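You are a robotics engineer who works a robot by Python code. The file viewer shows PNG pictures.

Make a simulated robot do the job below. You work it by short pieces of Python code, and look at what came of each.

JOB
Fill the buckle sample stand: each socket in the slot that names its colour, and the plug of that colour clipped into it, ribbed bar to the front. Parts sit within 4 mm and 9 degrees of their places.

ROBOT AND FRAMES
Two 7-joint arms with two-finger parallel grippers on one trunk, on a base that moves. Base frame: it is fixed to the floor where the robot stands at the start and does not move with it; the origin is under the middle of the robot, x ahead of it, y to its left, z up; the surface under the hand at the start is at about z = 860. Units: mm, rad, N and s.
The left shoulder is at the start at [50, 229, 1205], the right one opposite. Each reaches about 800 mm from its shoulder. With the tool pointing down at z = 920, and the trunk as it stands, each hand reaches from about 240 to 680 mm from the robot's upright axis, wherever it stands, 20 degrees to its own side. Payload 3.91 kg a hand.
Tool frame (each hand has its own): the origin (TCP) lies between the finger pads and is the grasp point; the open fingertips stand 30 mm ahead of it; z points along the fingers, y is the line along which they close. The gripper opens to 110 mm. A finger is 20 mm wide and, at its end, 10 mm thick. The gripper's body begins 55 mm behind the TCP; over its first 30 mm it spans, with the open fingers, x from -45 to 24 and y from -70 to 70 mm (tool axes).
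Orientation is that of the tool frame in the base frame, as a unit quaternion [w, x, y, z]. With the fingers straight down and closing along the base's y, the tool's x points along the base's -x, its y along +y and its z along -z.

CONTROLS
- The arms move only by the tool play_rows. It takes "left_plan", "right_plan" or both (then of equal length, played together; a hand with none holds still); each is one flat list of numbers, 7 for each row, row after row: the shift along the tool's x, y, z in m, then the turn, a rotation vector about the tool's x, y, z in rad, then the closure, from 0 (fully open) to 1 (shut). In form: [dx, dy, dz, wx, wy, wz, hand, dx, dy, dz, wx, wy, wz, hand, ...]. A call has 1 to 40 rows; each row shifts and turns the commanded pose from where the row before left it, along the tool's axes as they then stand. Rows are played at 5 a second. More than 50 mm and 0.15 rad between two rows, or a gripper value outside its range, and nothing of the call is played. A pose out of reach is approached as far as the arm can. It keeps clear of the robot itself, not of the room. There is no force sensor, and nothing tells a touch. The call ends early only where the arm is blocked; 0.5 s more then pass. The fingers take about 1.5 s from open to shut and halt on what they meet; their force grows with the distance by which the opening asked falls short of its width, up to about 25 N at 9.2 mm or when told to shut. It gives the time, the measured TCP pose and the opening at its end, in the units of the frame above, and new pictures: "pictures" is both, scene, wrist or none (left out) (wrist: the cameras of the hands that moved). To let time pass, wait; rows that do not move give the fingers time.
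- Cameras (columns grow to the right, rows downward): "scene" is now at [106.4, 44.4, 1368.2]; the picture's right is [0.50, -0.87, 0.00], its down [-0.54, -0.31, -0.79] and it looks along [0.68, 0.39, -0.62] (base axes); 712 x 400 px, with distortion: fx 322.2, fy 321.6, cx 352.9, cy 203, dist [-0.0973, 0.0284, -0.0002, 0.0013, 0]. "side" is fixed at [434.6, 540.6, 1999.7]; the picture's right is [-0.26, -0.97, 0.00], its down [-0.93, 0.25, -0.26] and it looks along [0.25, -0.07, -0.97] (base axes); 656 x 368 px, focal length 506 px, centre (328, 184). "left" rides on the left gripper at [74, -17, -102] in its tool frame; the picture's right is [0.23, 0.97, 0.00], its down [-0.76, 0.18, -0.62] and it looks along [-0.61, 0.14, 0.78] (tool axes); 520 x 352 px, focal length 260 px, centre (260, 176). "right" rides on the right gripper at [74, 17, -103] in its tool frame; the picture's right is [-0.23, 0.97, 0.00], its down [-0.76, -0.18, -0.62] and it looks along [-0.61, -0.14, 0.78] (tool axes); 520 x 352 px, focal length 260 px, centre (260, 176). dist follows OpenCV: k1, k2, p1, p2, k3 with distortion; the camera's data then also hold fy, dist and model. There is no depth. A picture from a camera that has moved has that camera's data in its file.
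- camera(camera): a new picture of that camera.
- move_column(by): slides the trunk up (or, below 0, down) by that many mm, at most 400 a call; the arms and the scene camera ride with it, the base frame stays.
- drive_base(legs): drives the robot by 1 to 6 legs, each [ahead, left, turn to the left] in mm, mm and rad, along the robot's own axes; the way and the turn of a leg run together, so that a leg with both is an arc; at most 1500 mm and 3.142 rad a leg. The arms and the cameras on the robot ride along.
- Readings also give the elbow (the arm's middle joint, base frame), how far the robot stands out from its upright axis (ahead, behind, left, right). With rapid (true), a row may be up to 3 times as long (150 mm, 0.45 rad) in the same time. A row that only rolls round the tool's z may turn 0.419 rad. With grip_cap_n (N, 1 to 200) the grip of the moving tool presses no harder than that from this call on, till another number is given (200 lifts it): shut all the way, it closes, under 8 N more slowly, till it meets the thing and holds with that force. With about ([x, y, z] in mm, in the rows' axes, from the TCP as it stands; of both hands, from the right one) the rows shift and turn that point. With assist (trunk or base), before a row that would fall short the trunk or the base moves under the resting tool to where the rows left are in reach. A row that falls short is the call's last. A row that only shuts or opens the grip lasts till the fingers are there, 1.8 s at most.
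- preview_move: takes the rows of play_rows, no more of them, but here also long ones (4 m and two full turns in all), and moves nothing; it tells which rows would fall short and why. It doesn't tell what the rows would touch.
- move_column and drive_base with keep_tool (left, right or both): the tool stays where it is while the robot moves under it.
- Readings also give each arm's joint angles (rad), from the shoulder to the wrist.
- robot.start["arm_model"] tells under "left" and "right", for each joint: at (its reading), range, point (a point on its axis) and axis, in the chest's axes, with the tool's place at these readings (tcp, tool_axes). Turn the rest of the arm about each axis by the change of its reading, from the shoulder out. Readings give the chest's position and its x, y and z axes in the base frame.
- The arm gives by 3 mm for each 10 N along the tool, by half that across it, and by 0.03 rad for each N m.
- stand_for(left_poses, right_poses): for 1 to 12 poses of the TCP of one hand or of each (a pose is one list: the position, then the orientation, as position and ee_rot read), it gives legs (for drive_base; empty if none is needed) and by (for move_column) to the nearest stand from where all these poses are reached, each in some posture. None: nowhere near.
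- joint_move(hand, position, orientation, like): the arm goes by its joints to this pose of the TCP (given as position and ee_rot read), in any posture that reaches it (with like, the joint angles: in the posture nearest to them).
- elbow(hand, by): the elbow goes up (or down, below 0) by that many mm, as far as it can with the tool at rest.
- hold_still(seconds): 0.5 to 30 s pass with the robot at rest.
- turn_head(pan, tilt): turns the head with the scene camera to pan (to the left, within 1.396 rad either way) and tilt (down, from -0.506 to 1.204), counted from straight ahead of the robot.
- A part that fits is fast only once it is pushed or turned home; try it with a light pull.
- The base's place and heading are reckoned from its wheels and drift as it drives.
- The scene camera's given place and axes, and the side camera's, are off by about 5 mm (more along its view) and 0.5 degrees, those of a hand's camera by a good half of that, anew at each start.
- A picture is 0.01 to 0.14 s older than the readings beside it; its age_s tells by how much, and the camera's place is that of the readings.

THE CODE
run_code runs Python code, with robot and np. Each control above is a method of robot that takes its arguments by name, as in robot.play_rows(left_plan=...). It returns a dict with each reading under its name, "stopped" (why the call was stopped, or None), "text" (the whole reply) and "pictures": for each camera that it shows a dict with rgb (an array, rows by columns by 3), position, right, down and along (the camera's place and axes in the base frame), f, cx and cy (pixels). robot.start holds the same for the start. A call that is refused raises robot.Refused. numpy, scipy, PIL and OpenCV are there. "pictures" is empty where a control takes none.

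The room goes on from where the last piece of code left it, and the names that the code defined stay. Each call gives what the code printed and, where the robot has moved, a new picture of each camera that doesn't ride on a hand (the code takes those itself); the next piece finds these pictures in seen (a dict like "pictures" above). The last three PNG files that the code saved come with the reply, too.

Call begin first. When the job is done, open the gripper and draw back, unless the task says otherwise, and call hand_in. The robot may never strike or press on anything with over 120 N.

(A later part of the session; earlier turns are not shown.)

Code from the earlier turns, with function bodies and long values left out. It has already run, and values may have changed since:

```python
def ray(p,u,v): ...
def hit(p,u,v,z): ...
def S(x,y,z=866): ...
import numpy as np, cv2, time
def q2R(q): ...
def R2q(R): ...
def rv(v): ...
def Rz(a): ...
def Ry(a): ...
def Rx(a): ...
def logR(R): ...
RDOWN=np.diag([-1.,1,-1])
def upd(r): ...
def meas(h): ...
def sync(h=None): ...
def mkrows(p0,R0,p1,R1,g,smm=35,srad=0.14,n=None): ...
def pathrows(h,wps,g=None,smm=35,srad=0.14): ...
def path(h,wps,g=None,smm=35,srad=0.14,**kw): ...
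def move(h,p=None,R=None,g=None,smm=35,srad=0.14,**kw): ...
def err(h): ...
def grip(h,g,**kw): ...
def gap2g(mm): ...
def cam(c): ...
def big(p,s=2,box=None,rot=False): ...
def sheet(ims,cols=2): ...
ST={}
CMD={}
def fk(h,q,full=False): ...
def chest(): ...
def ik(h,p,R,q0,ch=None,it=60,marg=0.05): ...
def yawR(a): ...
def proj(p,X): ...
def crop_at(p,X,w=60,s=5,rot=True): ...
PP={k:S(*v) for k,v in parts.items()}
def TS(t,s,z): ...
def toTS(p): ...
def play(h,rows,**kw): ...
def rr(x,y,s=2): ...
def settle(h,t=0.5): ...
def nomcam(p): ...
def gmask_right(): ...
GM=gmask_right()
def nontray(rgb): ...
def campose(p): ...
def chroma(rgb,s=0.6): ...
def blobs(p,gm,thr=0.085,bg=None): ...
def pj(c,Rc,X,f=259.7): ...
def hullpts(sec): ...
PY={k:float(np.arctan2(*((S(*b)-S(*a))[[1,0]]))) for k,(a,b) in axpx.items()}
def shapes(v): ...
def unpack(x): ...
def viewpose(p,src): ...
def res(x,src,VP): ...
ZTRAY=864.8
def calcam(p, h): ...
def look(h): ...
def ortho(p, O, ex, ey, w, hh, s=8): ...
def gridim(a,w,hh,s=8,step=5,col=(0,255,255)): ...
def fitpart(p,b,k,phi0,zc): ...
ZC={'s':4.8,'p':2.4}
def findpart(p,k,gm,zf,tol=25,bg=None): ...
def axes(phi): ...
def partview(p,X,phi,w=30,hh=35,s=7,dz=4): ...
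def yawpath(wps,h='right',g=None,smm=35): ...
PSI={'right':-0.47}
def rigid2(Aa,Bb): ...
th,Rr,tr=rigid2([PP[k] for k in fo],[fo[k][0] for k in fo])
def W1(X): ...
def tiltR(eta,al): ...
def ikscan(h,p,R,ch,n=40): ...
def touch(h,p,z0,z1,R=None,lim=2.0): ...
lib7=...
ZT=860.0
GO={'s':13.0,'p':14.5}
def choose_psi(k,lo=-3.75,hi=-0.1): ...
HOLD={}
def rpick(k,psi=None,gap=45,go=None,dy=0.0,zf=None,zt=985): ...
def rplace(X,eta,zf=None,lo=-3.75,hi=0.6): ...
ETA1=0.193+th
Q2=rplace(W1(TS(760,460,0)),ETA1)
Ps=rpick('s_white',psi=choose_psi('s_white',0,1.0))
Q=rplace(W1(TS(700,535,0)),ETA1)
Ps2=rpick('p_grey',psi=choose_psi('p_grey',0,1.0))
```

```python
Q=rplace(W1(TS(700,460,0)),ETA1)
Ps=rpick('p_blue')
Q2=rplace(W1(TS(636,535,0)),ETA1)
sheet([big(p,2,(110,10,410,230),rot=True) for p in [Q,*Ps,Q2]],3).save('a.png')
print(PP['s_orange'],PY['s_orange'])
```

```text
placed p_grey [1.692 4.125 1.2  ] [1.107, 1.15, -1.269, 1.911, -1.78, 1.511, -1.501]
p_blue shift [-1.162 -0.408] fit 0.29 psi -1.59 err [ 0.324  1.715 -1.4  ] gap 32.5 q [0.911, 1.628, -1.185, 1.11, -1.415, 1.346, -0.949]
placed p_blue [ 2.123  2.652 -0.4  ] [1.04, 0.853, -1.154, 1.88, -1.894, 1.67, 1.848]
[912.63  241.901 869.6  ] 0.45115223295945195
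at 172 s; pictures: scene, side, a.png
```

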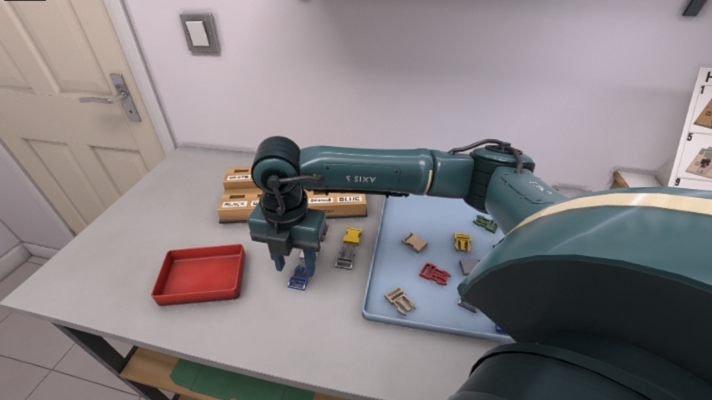

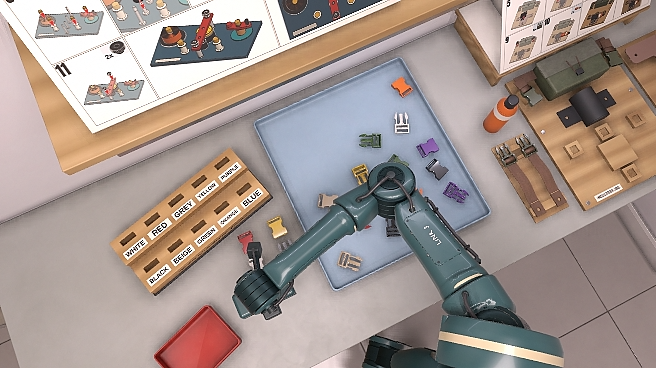

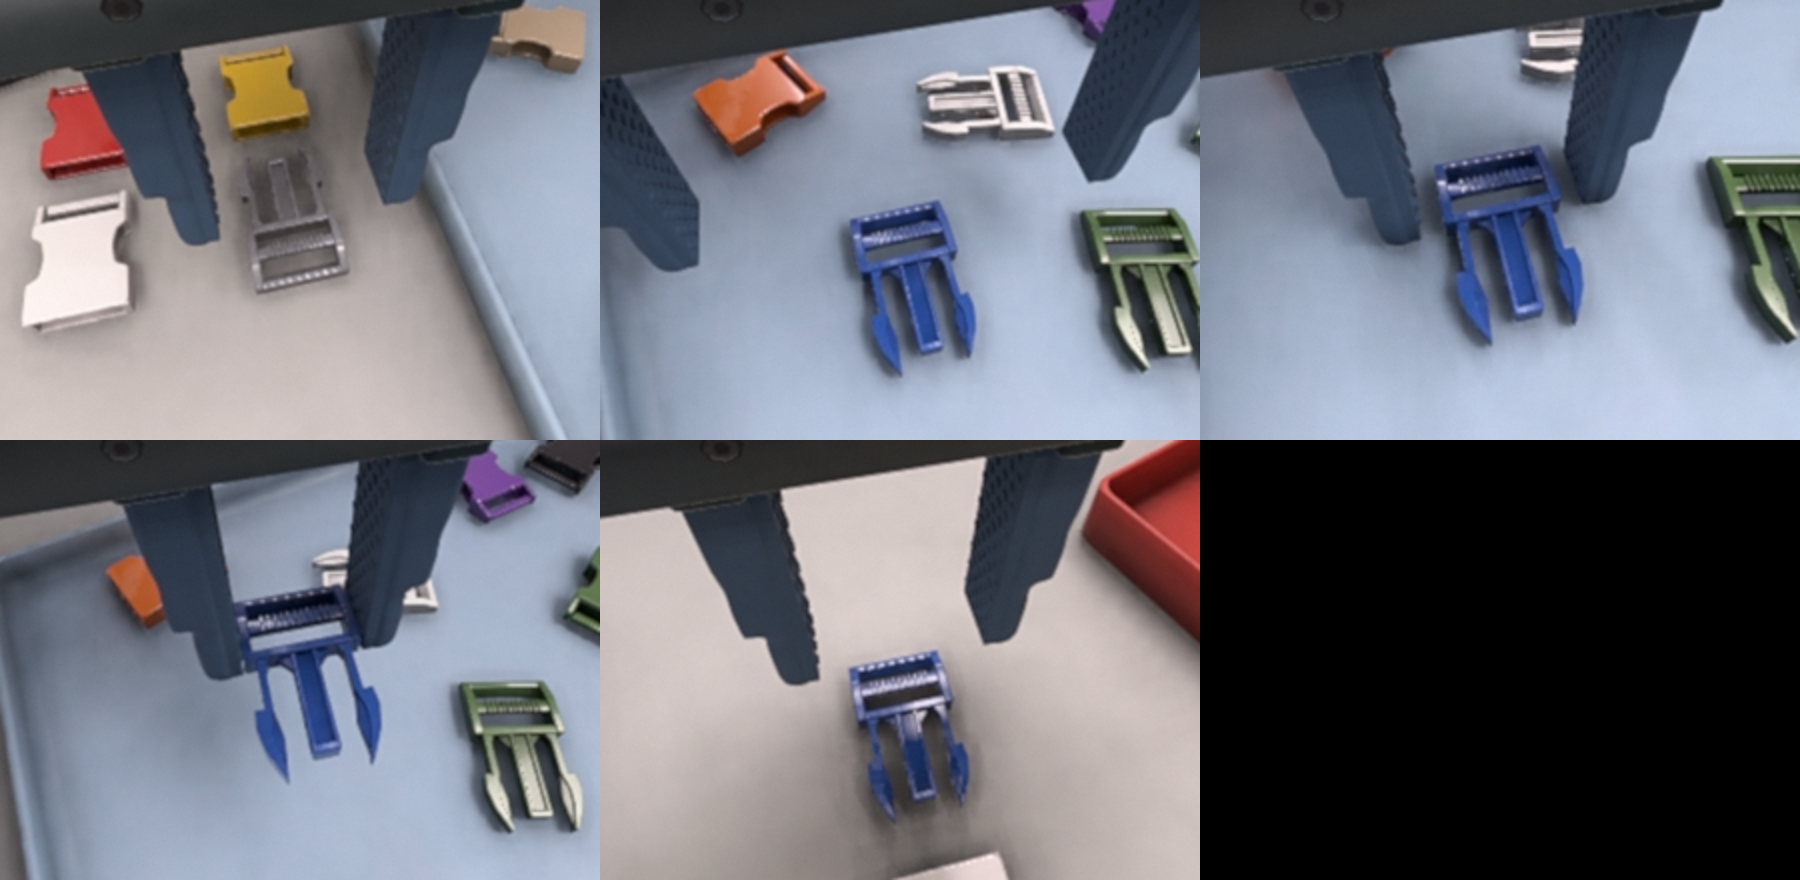

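```python
lib8=r'''
def trim(h,thr=1.0,gain=0.8,z=True):
    # bring the reached pose onto the wanted one
    pt,Rt=CMD[h]; e,w=err(h)
    if not z: e[2]=0
    if np.linalg.norm(e)>thr:
        CMD[h]=(pt+gain*e,Rt); move(h,pt,Rt)
    return e
def tip2tcp(tip,R): return np.array(tip,float)-30*R[:,2]
'''
open('lib8.py','w').write(lib8); exec(lib8)
k='s_orange'; psi=PY[k]-np.pi; LE=0.44
a,r_=axes(PY[k])
yawpath([([PP[k][0]-330,PP[k][1]+300,980],psi)],g=0.0)
Rl=Rz(psi)@Ry(LE)@RDOWN
G=PP[k]+a*14
path('right',[([760,330,980],Rl),(tip2tcp([G[0],G[1],935],Rl),Rl),(tip2tcp([G[0],G[1],905],Rl),Rl)]); print(trim('right'),err('right'),ST['right_joint angles'],ST['right_elbow'])
P=look('right'); o=findpart(P,k,GM,ZTRAY); print(o,PP[k],PY[k])
a,r_=axes(o[1])
sheet([big(P,1.7,rot=True),gridim(ortho(P,[*o[0][:2],868],r_,a,50,45,7),50,45,7)]).save('a.png')
```

```text
[ 1.471  0.166 -3.143] (array([ 0.171,  1.466, -0.143]), array([0.   , 0.008, 0.002])) [1.025, 1.84, -1.623, 1.216, -1.176, 0.656, -0.051] [588.3, 116.9, 1236.7]
(array([913.128, 243.249, 869.6  ]), np.float64(0.44544089700293055), np.float64(0.46277319893211044)) [912.63  241.901 869.6  ] 0.45115223295945195
at 177 s; pictures: scene, side, a.png
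```

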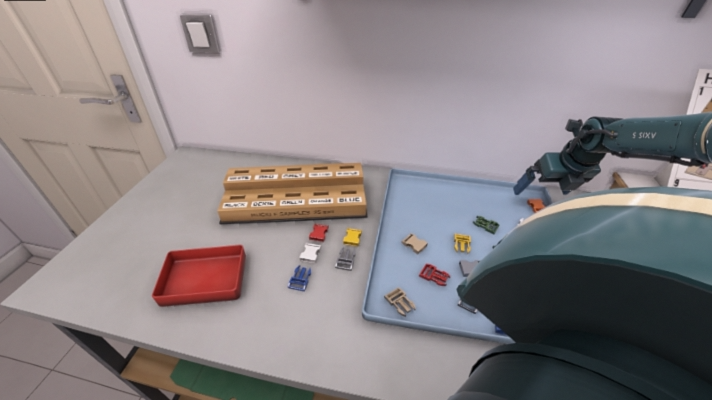

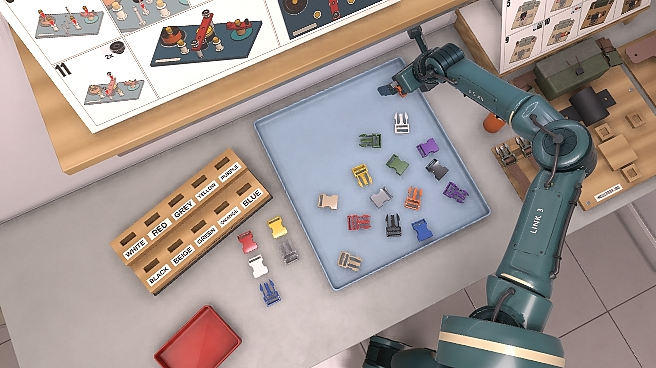

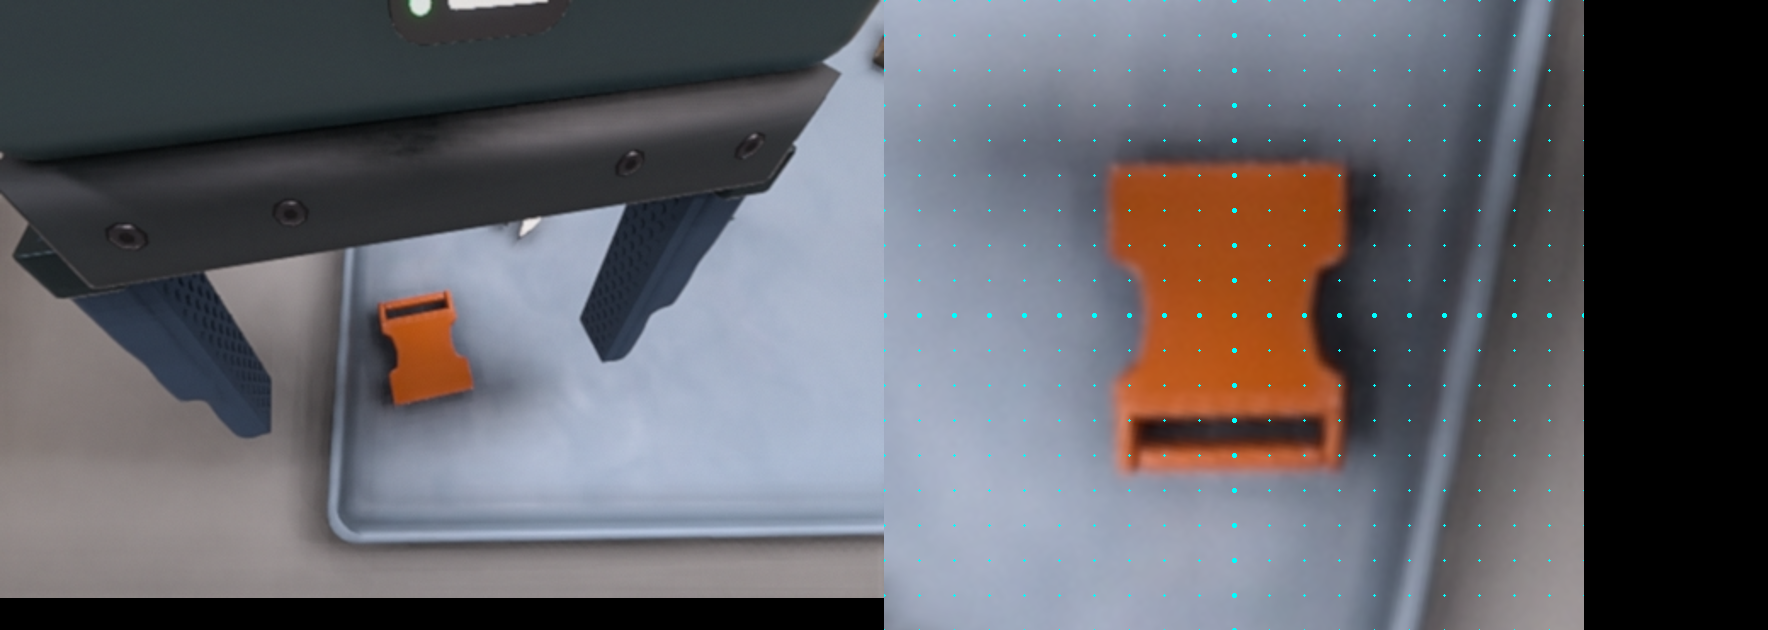

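```python
PP[k],PY[k]=o[:2]; psi=PY[k]-np.pi; Rl=Rz(psi)@Ry(LE)@RDOWN
G=PP[k]+a*18-r_*1.3
grip('right',gap2g(39)); 
move('right',tip2tcp([G[0],G[1],892],Rl),Rl); print(trim('right'),ST['right_finger_gap'])
move('right',tip2tcp([G[0],G[1],880],Rl),Rl,smm=5); print(err('right')); P0=look('right')
move('right',tip2tcp([G[0],G[1],870.8],Rl),Rl,smm=4); print(err('right')); P1=look('right')
grip('right',1.0); print(ST['right_finger_gap'])
path('right',[(tip2tcp([G[0],G[1],890],Rl),Rl,8),(tip2tcp([G[0],G[1],935],Rl),Rl)]); P2=look('right')
sheet([big(p,2,(110,10,410,230),rot=True) for p in [P0,P1,P2]],3).save('a.png')
```

```text
[-0.68   0.728  0.857] 39.1
(array([ 0.22 , -0.772,  1.257]), array([ 0.   ,  0.006, -0.001]))
(array([ 0.02 , -0.072,  0.157]), array([-0.   ,  0.008, -0.001]))
32.2
at 184 s; pictures: scene, side, a.png
```

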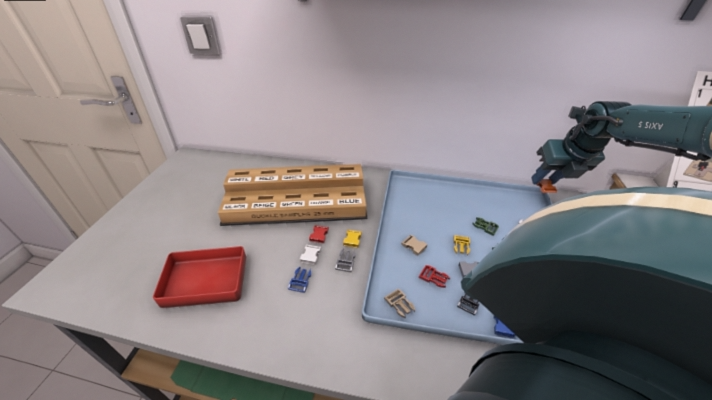

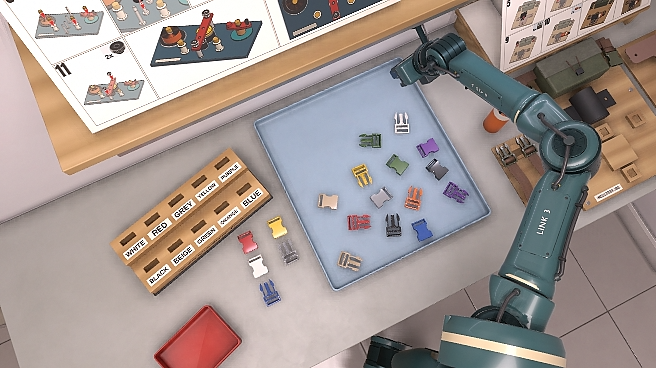

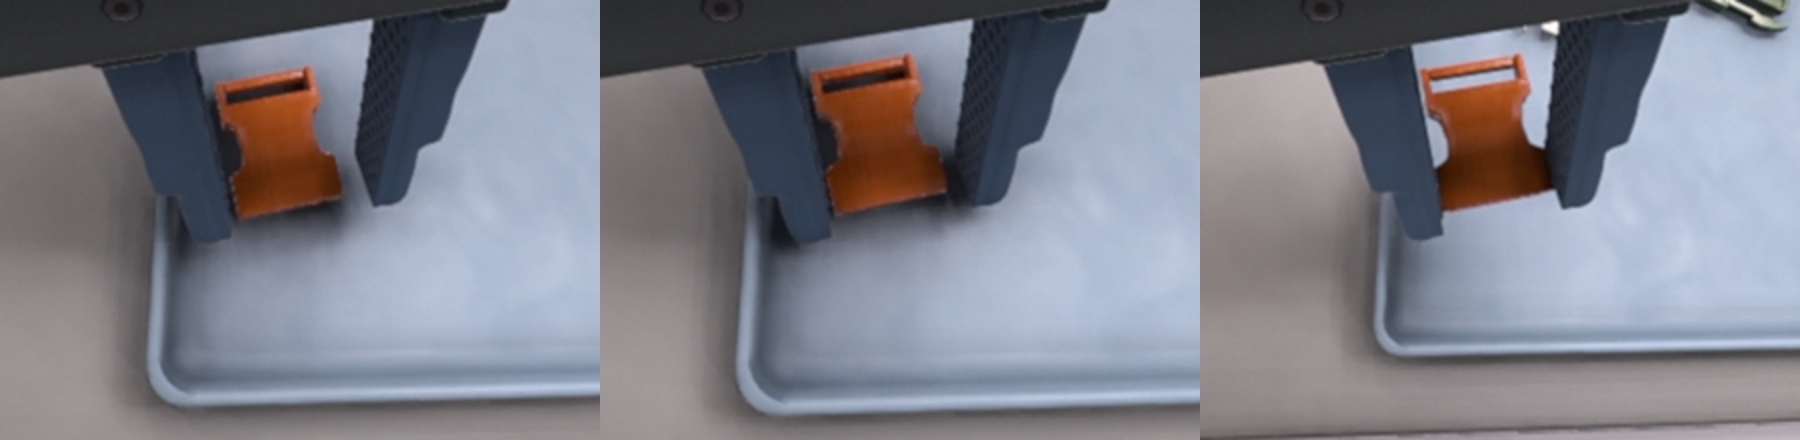

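```python
X=W1(TS(636,460,0)); phi=ETA1+np.pi; G=X+axes(phi)[0]*18
RL=lambda y: Rz(y)@Ry(LE)@RDOWN
path('right',[([760,400,980],RL(-2.2)),([640,540,980],RL(-1.0)),(tip2tcp([G[0],G[1],935],RL(ETA1)),RL(ETA1)),(tip2tcp([G[0],G[1],880],RL(ETA1)),RL(ETA1))])
print(trim('right'))
move('right',tip2tcp([G[0],G[1],866.2],RL(ETA1)),None,smm=4); print(err('right'))
grip('right',gap2g(45))
path('right',[(tip2tcp([G[0],G[1],885],RL(ETA1)),None,8),(tip2tcp([G[0],G[1],935],RL(ETA1)),None)])
PP[k]=np.array([X[0],X[1],ZT+4.8]);PY[k]=phi
Q=look('right')
PSI['right']=ETA1
yawpath([([560,560,1030],ETA1),([560,560,1030],-0.6)],g=0.0)
big(Q,2,rot=True).save('a.png')
print(ST['robot x, y, heading'])
```

```text
[-0.252  1.009 -0.143]
(array([0.348, 0.709, 0.457]), array([-0.001,  0.   , -0.006]))
[104.2, 342.1, 1.139]
at 196 s; pictures: scene, side, a.png
```

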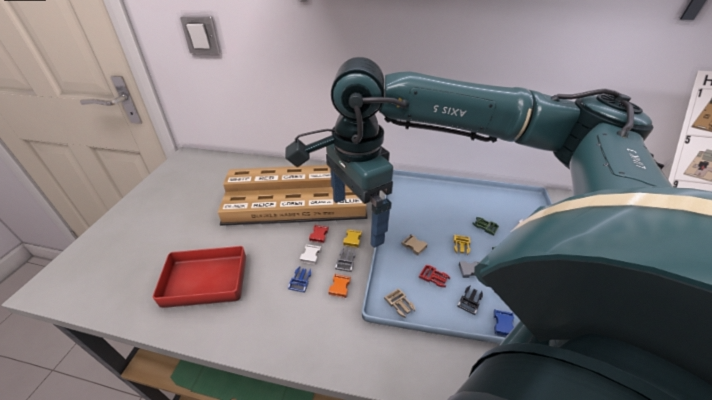

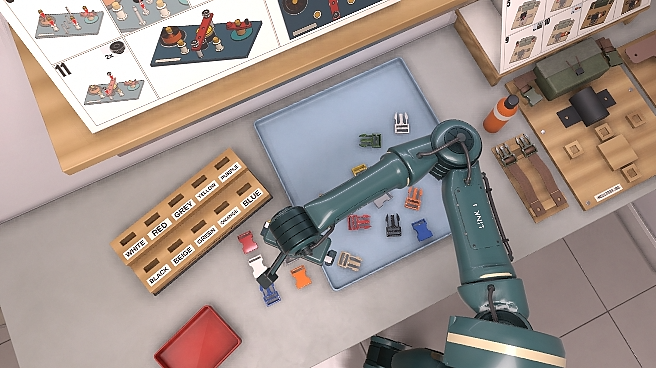

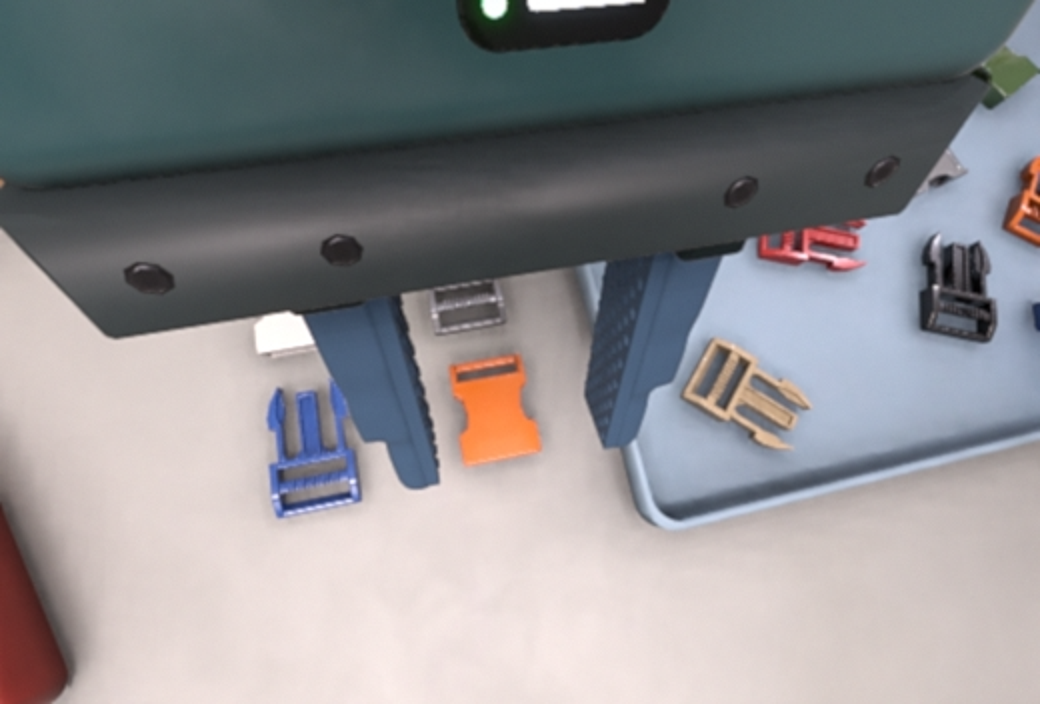

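```python
r=upd(robot.drive_base(legs=[[0,0,-0.9],[45,35,0]])); sync(); print(r['text'])
r=upd(robot.turn_head(pan=0.35,tilt=0.68))
```

```text
time: 199.8
left_position: [338.2, 779.6, 1100.0]
left_ee_rot: [-0.004, -0.101, 0.995, -0.001]
left_finger_gap: 110.1
left_joint angles: [0.178, 1.878, -0.051, 2.185, 1.899, -1.511, 0.565]
left_elbow: [52.2, 869.0, 1304.4]
right_position: [551.7, 108.6, 1032.6]
right_ee_rot: [0.0, 0.693, 0.721, 0.0]
right_finger_gap: 109.4
right_joint angles: [1.302, 1.251, -1.216, 2.054, -1.6, 1.696, -0.62]
right_elbow: [369.0, -129.4, 1180.5]
trunk travel left (down, up): [-428.0, 75.0]
robot x, y, heading: [106.4, 345.8, 0.206]
stands out: [458.0, 295.0, 596.0, 584.0]
chest position: [107.5, 345.0, 1208.4]
chest axes: [[0.9792, 0.203, 0.0], [-0.203, 0.9792, 0.0], [0.0, 0.0, 1.0]]
head pan, tilt: [-0.702, 0.7]
stopped in leg 2: the robot was blocked (the scanner: something stands in the base's way); the commanded pose is now the measured one
at 202 s; pictures: scene, side
```

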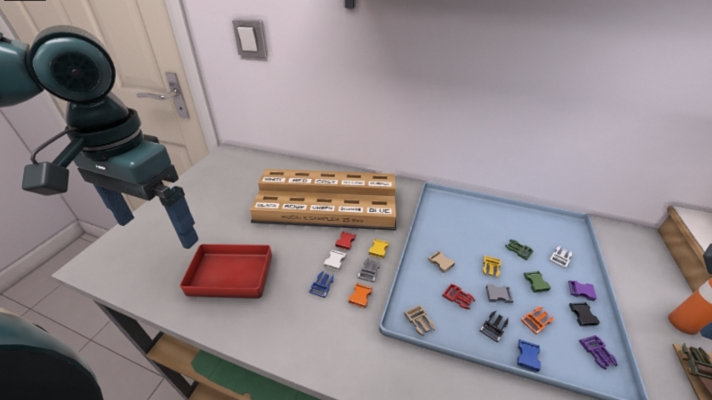

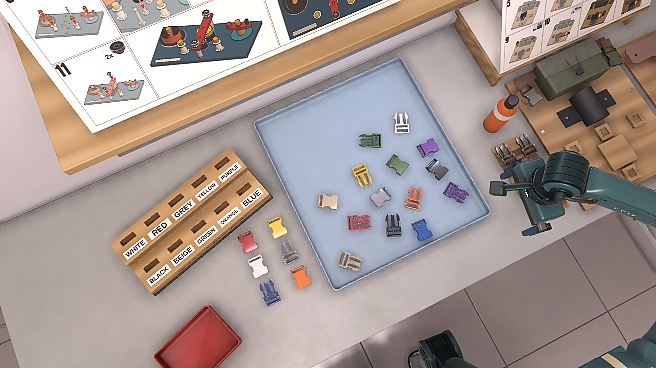

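```python
r=upd(robot.drive_base(legs=[[-2,50,0]])); sync(); print(r['text'])
```

```text
time: 203.0
left_position: [326.2, 826.3, 1100.4]
left_ee_rot: [-0.004, -0.102, 0.995, -0.001]
left_finger_gap: 110.1
left_joint angles: [0.178, 1.878, -0.051, 2.185, 1.899, -1.511, 0.565]
left_elbow: [39.8, 913.0, 1302.5]
right_position: [540.3, 156.3, 1032.2]
right_ee_rot: [0.0, 0.693, 0.721, 0.0]
right_finger_gap: 109.4
right_joint angles: [1.302, 1.25, -1.216, 2.054, -1.6, 1.696, -0.62]
right_elbow: [361.3, -83.1, 1183.5]
trunk travel left (down, up): [-428.0, 75.0]
robot x, y, heading: [97.4, 387.2, 0.207]
stands out: [458.0, 295.0, 596.0, 584.0]
chest position: [95.0, 391.1, 1208.6]
chest axes: [[0.9791, 0.2032, 0.0001], [-0.2032, 0.9791, -0.0003], [-0.0002, 0.0002, 1.0]]
head pan, tilt: [0.351, 0.682]
at 203 s; pictures: scene, side
```

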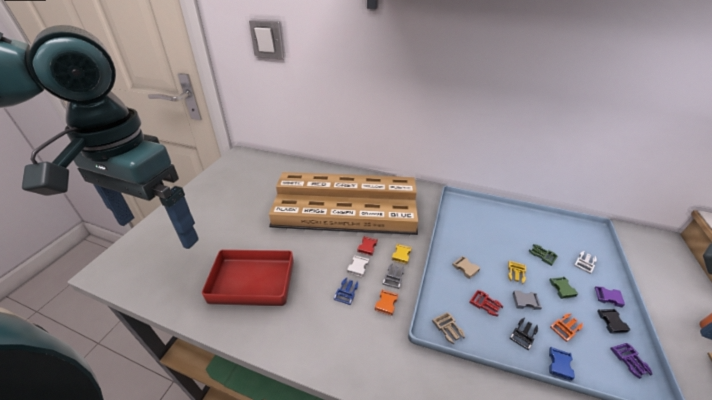

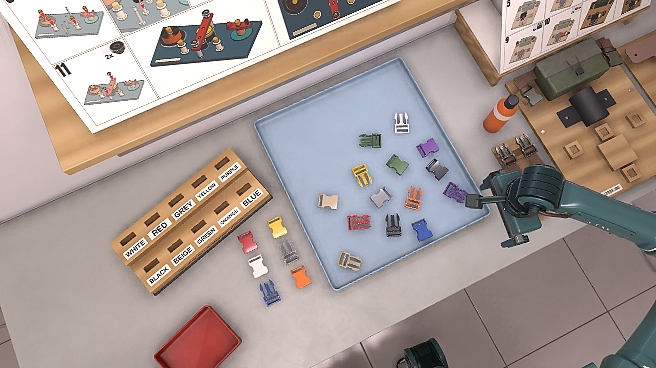

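```python
ETS=0.465
def preview(h,wps):
    rows=pathrows(h,wps); return robot.preview_move(**{h+'_plan':[float(x) for row in rows[:40] for x in row]})['text'],len(rows)
wps=[(TS(560,700,1080),yawR(-1.2)),(TS(640,680,1060),Rz(ETS)@Ry(-0.4)@Rz(-2.6)@RDOWN),(TS(780,630,1010),tiltR(ETS,np.pi/4))]
print(preview('left',wps))
r=path('left',wps); print(r['text'],err('left'))
P=cam('left'); big(P,3).save('a.png')
```

```text
('every row is in reach', 24)
time: 208.2
left_position: [645.2, 768.7, 1008.4]
left_ee_rot: [-0.088, 0.899, 0.211, 0.372]
left_finger_gap: 110.1
left_joint angles: [-1.117, 2.567, 0.681, 1.667, 0.941, -0.799, -1.4]
left_elbow: [307.0, 831.1, 1307.8]
right_position: [540.4, 156.3, 1032.0]
right_ee_rot: [0.0, 0.693, 0.721, 0.0]
right_finger_gap: 109.4
right_joint angles: [1.304, 1.25, -1.216, 2.054, -1.6, 1.698, -0.62]
right_elbow: [360.3, -78.0, 1186.4]
left joints allow a turn about the tool's z of: [1.571, -4.363]
trunk travel left (down, up): [-428.0, 75.0]
robot x, y, heading: [97.4, 387.4, 0.207]
stands out: [658.0, 295.0, 461.0, 584.0]
chest position: [94.2, 390.3, 1206.9]
chest axes: [[0.9791, 0.2032, 0.0], [-0.2032, 0.9791, 0.0], [0.0, 0.0, 1.0]]
head pan, tilt: [0.351, 0.682] (array([ 0.519,  0.79 , -1.6  ]), array([ 0.001,  0.001, -0.003]))
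at 208 s; pictures: scene, side, a.png
```

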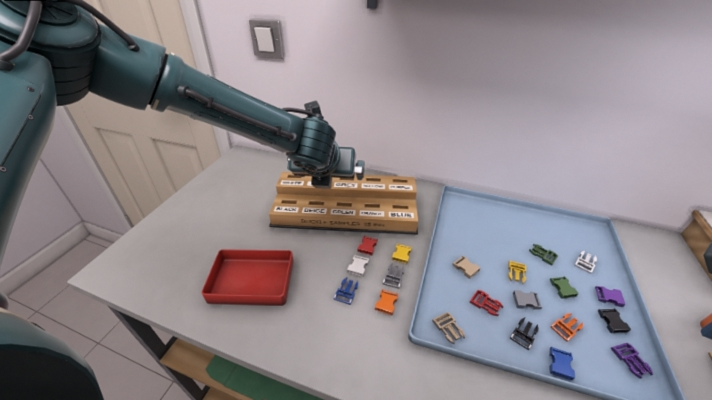

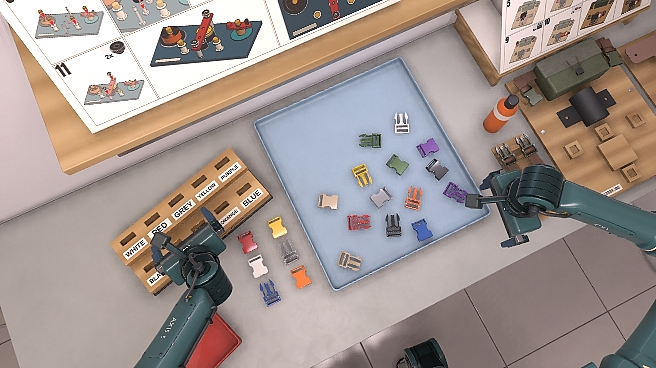

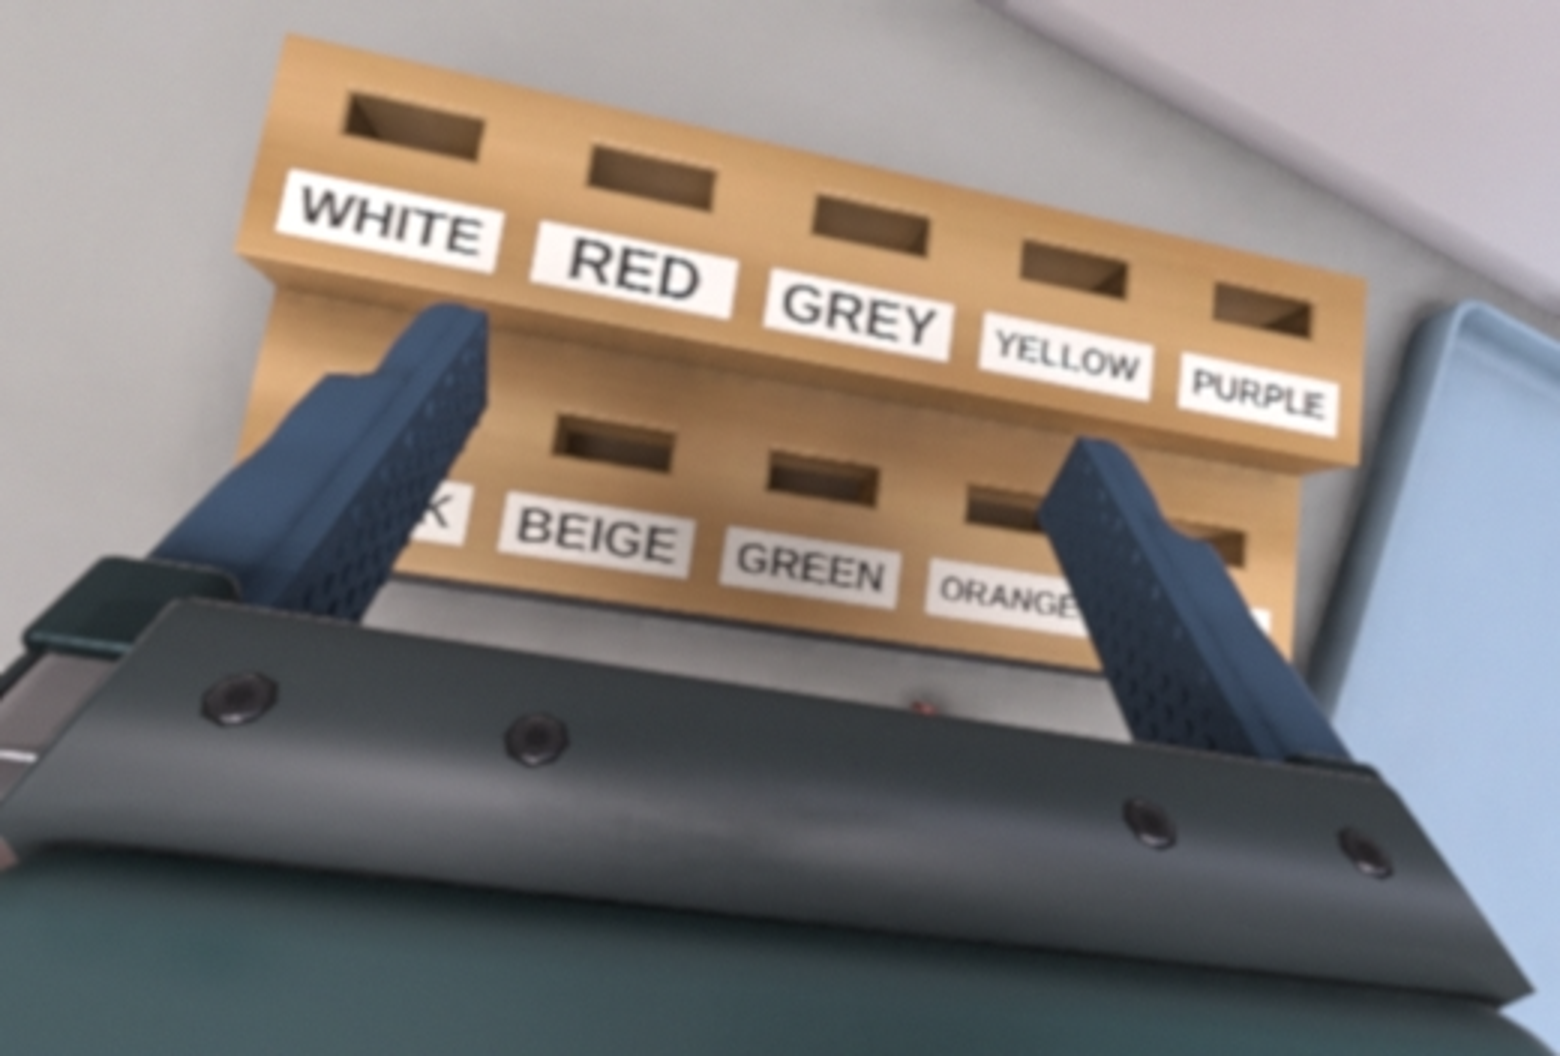

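```python
r=upd(robot.elbow(hand='left',by=-130)); print(r['text']); print(err('left'))
```

```text
time: 208.9
left_position: [645.0, 769.0, 1008.4]
left_ee_rot: [-0.088, 0.899, 0.213, 0.373]
left_finger_gap: 110.1
left_joint angles: [-1.157, 2.531, 0.747, 1.667, 0.918, -0.838, -1.433]
left_elbow: [304.3, 839.4, 1298.9]
left hand out of reach, approached as far as the arm can: row 1
right_position: [540.5, 156.2, 1031.8]
right_ee_rot: [0.0, 0.693, 0.721, 0.0]
right_finger_gap: 109.4
right_joint angles: [1.3, 1.251, -1.218, 2.054, -1.602, 1.695, -0.62]
right_elbow: [360.6, -81.5, 1184.7]
trunk travel left (down, up): [-428.0, 75.0]
robot x, y, heading: [97.4, 387.4, 0.207]
stands out: [658.0, 295.0, 470.0, 584.0]
chest position: [95.4, 390.9, 1208.4]
chest axes: [[0.9792, 0.2031, 0.0], [-0.2031, 0.9792, 0.0002], [0.0001, -0.0002, 1.0]]
head pan, tilt: [0.351, 0.682]
(array([ 0.319,  1.09 , -1.6  ]), array([-0.   , -0.001,  0.   ]))
at 209 s; pictures: scene, side
```

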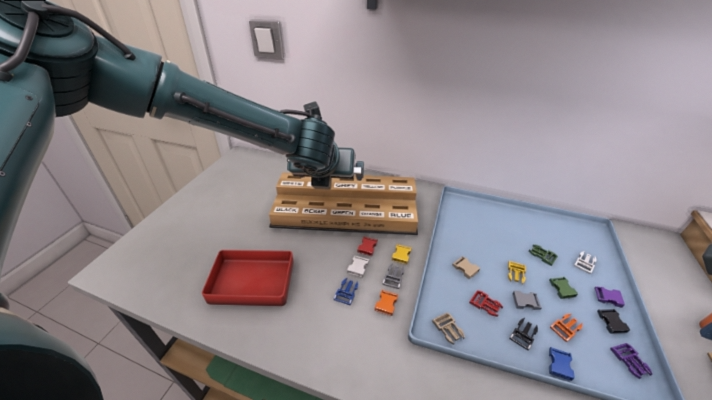

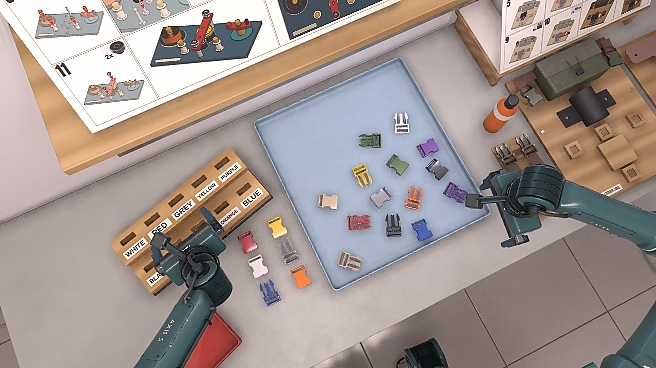

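```python
sync('left')
r=path('left',[(TS(640,680,1080),Rz(ETS)@Ry(-0.4)@Rz(-2.6)@RDOWN),(TS(520,760,1100),yawR(-1.6))]); print(ST['left_joint angles'],ST['left_elbow'])
tgt=TS(700,680,1070);Rt=tiltR(ETS,np.pi/4)
qg,ok=ik('left',tgt,Rt,[1.3,0.9,-1.6,1.8,0.7,-1.0,-1.8]); print(qg,ok)
q0=np.array(ST['left_joint angles']); c,C=chest()
for f in np.linspace(0,1,9):
    p,R,pts,_=fk('left',q0+(qg-q0)*f,True); print(toTS(C@p+c).round(),toTS(C@pts[3]+c).round(),(C@R)[:,2])
```

```text
[-0.485, 1.749, 0.679, 2.025, 1.798, -1.667, -1.241] [78.9, 931.6, 1259.6]
[ 1.527  1.113 -1.529  2.023  0.813 -1.299 -1.87 ] True
[ 522.  758. 1103.] [ 258.  898. 1260.] [-0.001 -0.003 -1.   ]
[ 527.  787. 1086.] [ 240.  903. 1240.] [ 0.071  0.038 -0.997]
[ 537.  802. 1066.] [ 232.  905. 1216.] [ 0.138  0.068 -0.988]
[ 555.  802. 1047.] [ 238.  904. 1192.] [ 0.205  0.093 -0.974]
[ 580.  788. 1032.] [ 254.  901. 1172.] [ 0.275  0.12  -0.954]
[ 610.  765. 1026.] [ 280.  895. 1161.] [ 0.353  0.155 -0.923]
[ 643.  736. 1031.] [ 310.  887. 1161.] [ 0.439  0.201 -0.875]
[ 673.  706. 1046.] [ 341.  877. 1175.] [ 0.534  0.256 -0.806]
[ 700.  680. 1070.] [ 368.  866. 1201.] [ 0.632  0.317 -0.707]
at 212 s; pictures: scene, side
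```

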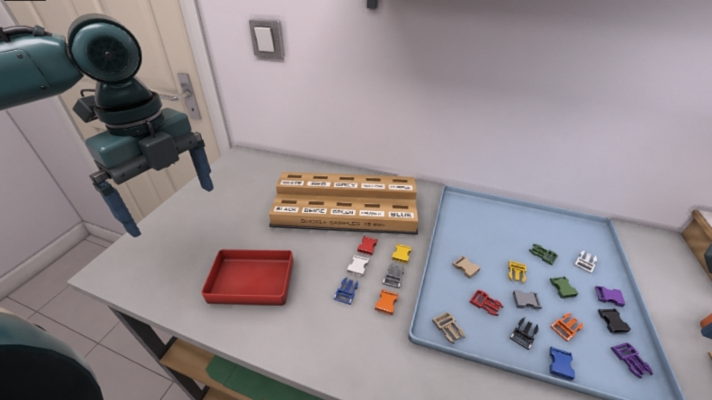

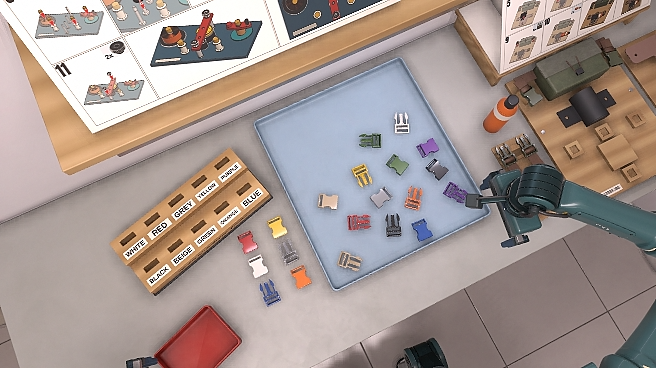

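```python
r=upd(robot.joint_move(hand='left',position=[float(x) for x in tgt],orientation=R2q(Rt),like=[float(x) for x in qg])); print(r['text'])
CMD['left']=(tgt,Rt); print(err('left'))
VL=[]
nS=np.array([np.cos(ETS),np.sin(ETS),0]); lS=np.array([-np.sin(ETS),np.cos(ETS),0]); C0=TS(860,625,0)
def SP(n,l,z): return C0+n*nS+l*lS+[0,0,z]
views=[(-60,0,1010,0,0.785,0),(-90,0,1040,0,0.785,0),(-50,80,1000,0,0.785,0),(-50,-80,1000,0,0.785,0),(-10,0,990,0,0.785,0),(-30,0,1000,0.35,0.6,0),(-30,0,1000,-0.45,0.7,0),(-70,-30,1000,0,0.4,0.9),(-70,30,1010,0,0.35,1.6),(-60,0,990,0,1.0,0),(-40,60,1010,0,0.7,0.5),(-60,-60,990,0,0.8,-0.35)]
for n,l,z,dy,al,ro in views:
    R=Rz(ETS+dy)@Ry(-al)@Rz(np.pi+ro)@RDOWN
    move('left',SP(n,l,z),R); settle('left')
    P=cam('left'); P['cmd']=CMD['left']; VL.append(P); print(err('left'),ST['left_joint angles'])
sheet([big(p,0.9) for p in VL],4).save('a.png')
```

```text
time: 215.9
left_position: [556.3, 801.5, 1069.3]
left_ee_rot: [-0.087, 0.899, 0.214, 0.372]
left_finger_gap: 110.1
left_joint angles: [-0.895, 2.173, 0.778, 2.019, 0.983, -1.021, -1.641]
left_elbow: [197.6, 898.5, 1299.0]
right_position: [540.3, 156.3, 1032.1]
right_ee_rot: [0.0, 0.693, 0.721, 0.0]
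right_finger_gap: 109.4
right_joint angles: [1.457, 1.258, -1.342, 2.051, -1.548, 1.693, -0.616]
right_elbow: [358.4, -84.6, 1186.1]
trunk travel left (down, up): [-428.0, 75.0]
robot x, y, heading: [97.4, 387.4, 0.207]
stands out: [579.0, 295.0, 550.0, 583.0]
chest position: [94.9, 389.7, 1192.6]
chest axes: [[0.9791, 0.2032, 0.0001], [-0.2032, 0.9791, -0.0001], [-0.0001, 0.0001, 1.0]]
head pan, tilt: [0.351, 0.682]
(array([-0.277, -0.137, -0.7  ]), array([-0.003, -0.   ,  0.001]))
!! left None ['left hand out of reach, approached as far as the arm can: row 4 (row 4: joint 1, 2 at its end (1 is at the shoulder); short by 12.0 mm and 0.0 rad)']
Traceback (most recent call last):
  File "code33", line 10, in <module>
    move('left',SP(n,l,z),R); settle('left')
    ~~~~^^^^^^^^^^^^^^^^^^^^
RuntimeError: move fell short
at 217 s; pictures: scene, side
```

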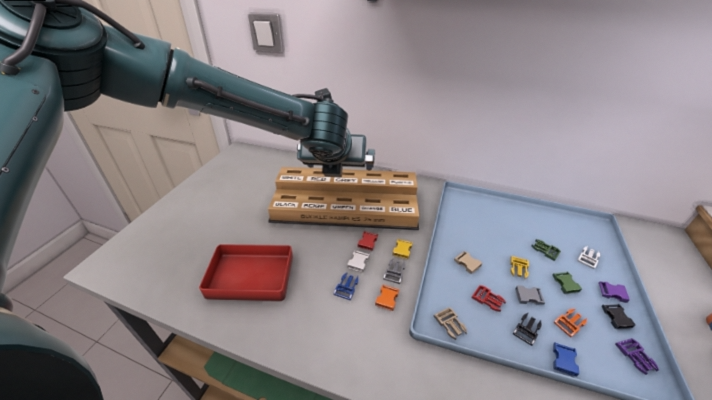

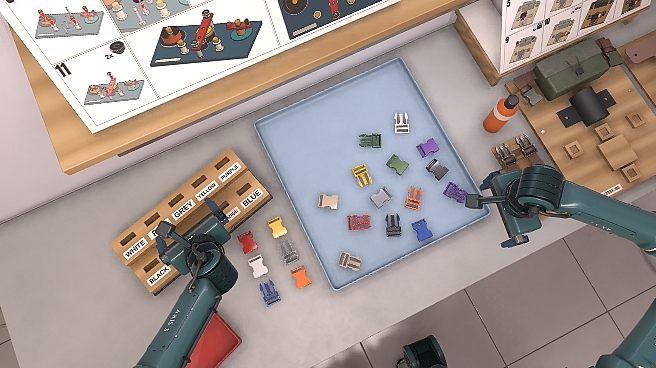

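```python
r=path('left',[(TS(640,700,1080),Rz(ETS)@Ry(-0.4)@Rz(-2.6)@RDOWN),(TS(470,800,1080),yawR(-1.6))]); print(ST['left_joint angles'],ST['left_elbow'])
r=upd(robot.elbow(hand='left',by=-150)); print(r['text'])
```

```text
[-0.506, 1.431, 0.864, 2.098, 1.642, -1.936, -1.363] [35.3, 926.4, 1159.6]
time: 221.1
left_position: [308.2, 878.3, 1082.4]
left_ee_rot: [-0.002, 0.72, 0.694, 0.001]
left_finger_gap: 110.1
left_joint angles: [-0.23, 1.381, 0.625, 2.098, 1.6, -2.002, -1.36]
left_elbow: [37.5, 927.3, 1146.2]
left hand out of reach, approached as far as the arm can: row 1
right_position: [540.4, 156.3, 1031.9]
right_ee_rot: [0.0, 0.693, 0.721, 0.0]
right_finger_gap: 109.4
right_joint angles: [1.45, 1.258, -1.347, 2.051, -1.555, 1.684, -0.618]
right_elbow: [360.2, -81.8, 1184.5]
trunk travel left (down, up): [-412.0, 91.0]
robot x, y, heading: [97.4, 387.4, 0.207]
stands out: [458.0, 295.0, 599.0, 583.0]
chest position: [95.1, 390.7, 1195.8]
chest axes: [[0.9791, 0.2031, 0.0], [-0.2031, 0.9791, 0.0], [0.0, 0.0, 1.0]]
head pan, tilt: [0.351, 0.682]
at 221 s; pictures: scene, side
```

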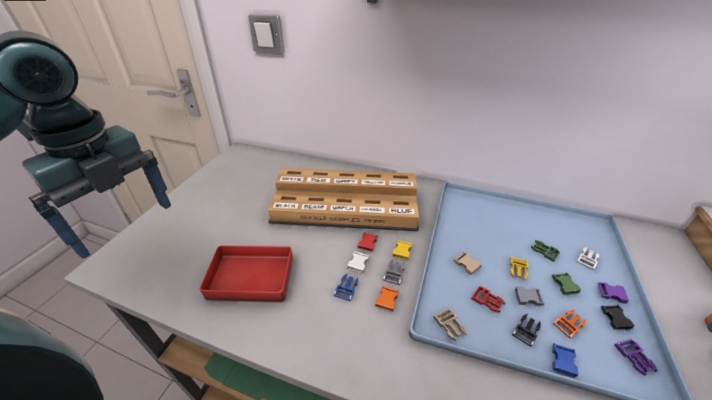

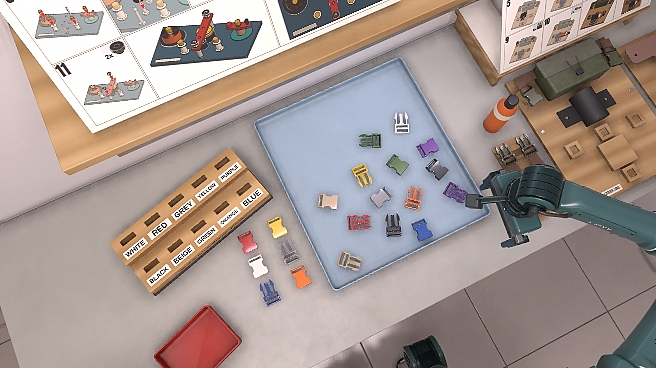

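```python
sync('left')
R1=Rz(ETS-0.2)@Ry(-0.3)@Rz(-2.2)@RDOWN
r=move('left',TS(530,800,1010),R1); print(ST['left_joint angles'],ST['left_elbow'])
r=upd(robot.elbow(hand='left',by=-80)); print(ST['left_joint angles'],ST['left_elbow'],err('left'))
r=path('left',[(TS(640,740,1000),Rz(ETS)@Ry(-0.6)@Rz(-2.8)@RDOWN)]); print(ST['left_joint angles'],ST['left_elbow'])
r=path('left',[(TS(760,650,1010),tiltR(ETS,np.pi/4))]); print(ST['left_joint angles'],ST['left_elbow'],err('left'))
```

```text
[-0.361, 1.267, 0.489, 2.14, 1.25, -1.548, -1.737] [22.8, 914.5, 1123.0]
[-0.079, 1.016, 0.396, 2.14, 1.094, -1.813, -1.847] [47.3, 890.4, 1046.6] (array([ 0.684,  0.297, -2.5  ]), array([-0.001,  0.001, -0.003]))
[0.414, 1.009, -0.304, 2.066, 0.723, -1.541, -1.993] [128.5, 893.9, 1055.6]
[0.805, 0.677, -0.691, 1.758, 0.398, -1.461, -2.265] [247.1, 846.9, 1041.7] (array([ 1.583, -0.303,  1.3  ]), array([ 0.002, -0.005, -0.004]))
at 226 s; pictures: scene, side
```

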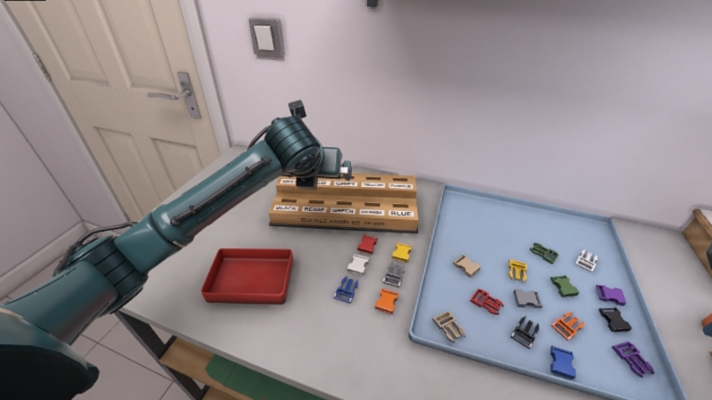

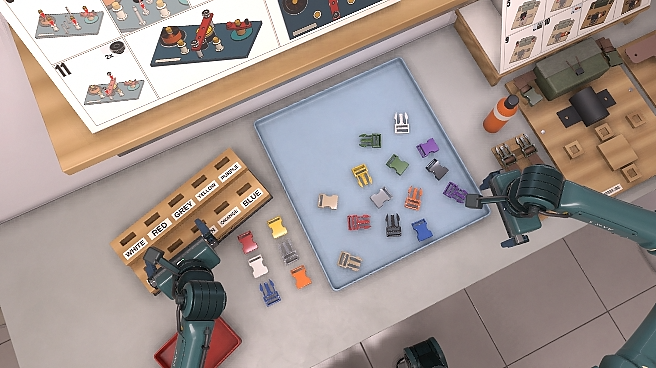

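```python
r=upd(robot.elbow(hand='left',by=110)); print(ST['left_joint angles'],ST['left_elbow'],err('left'))
VL=[]
for n,l,z,dy,al,ro in views:
    R=Rz(ETS+dy)@Ry(-al)@Rz(np.pi+ro)@RDOWN
    move('left',SP(n,l,z),R); settle('left')
    P=cam('left'); P['cmd']=CMD['left']; VL.append(P); print(err('left'),ST['left_joint angles'])
sheet([big(p,0.9) for p in VL],4).save('a.png')
```

```text
[1.299, 0.887, -1.405, 1.754, 0.656, -1.241, -1.892] [252.3, 890.4, 1151.2] (array([0.783, 1.097, 0.3  ]), array([-0.001, -0.004, -0.   ]))
(array([ 1.474, -0.142, -0.1  ]), array([ 0.001, -0.004,  0.   ])) [1.319, 0.696, -1.403, 1.555, 0.649, -1.244, -1.915]
(array([ 0.589, -0.389, -1.   ]), array([ 0.001, -0.004,  0.   ])) [1.354, 0.745, -1.381, 1.709, 0.677, -1.358, -1.878]
(array([ 1.01 , -1.332,  1.   ]), array([ 0.   , -0.003, -0.   ])) [1.278, 0.883, -1.381, 1.593, 0.689, -1.122, -2.009]
(array([ 0.562, -0.52 ,  2.4  ]), array([ 0.001, -0.004,  0.   ])) [1.349, 0.449, -1.428, 1.346, 0.627, -1.271, -1.881]
(array([ 0.283, -0.163, -0.   ]), array([ 0.001, -0.004,  0.   ])) [1.321, 0.599, -1.405, 1.288, 0.679, -1.108, -2.026]
(array([1.16 , 1.305, 1.1  ]), array([ 0.002, -0.005, -0.002])) [1.37, 0.468, -1.354, 1.155, 0.778, -1.438, -1.84]
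(array([3.16 , 1.105, 0.3  ]), array([-0.005, -0.004,  0.   ])) [1.318, 0.724, -1.342, 1.342, 1.056, -0.946, -2.632]
(array([2.56 , 0.057, 1.3  ]), array([-0.002, -0.004,  0.001])) [1.306, 0.499, -1.21, 1.255, 0.949, -1.473, -1.295]
(array([ 2.965,  2.628, -0.1  ]), array([-0.004, -0.005, -0.005])) [1.234, 0.613, -1.051, 1.306, 0.958, -1.552, -0.73]
(array([ 1.174,  1.158, -0.9  ]), array([-0.002, -0.002,  0.003])) [1.335, 0.719, -1.585, 1.623, 0.368, -1.159, -1.642]
(array([ 3.803, -0.94 , -0.   ]), array([-0.007, -0.002,  0.002])) [1.351, 0.796, -1.388, 1.475, 0.826, -1.178, -1.593]
(array([ 2.169,  0.987, -0.4  ]), array([-0.003, -0.005,  0.   ])) [1.428, 0.525, -1.621, 1.431, 0.667, -1.189, -2.093]
at 251 s; pictures: scene, side, a.png
```

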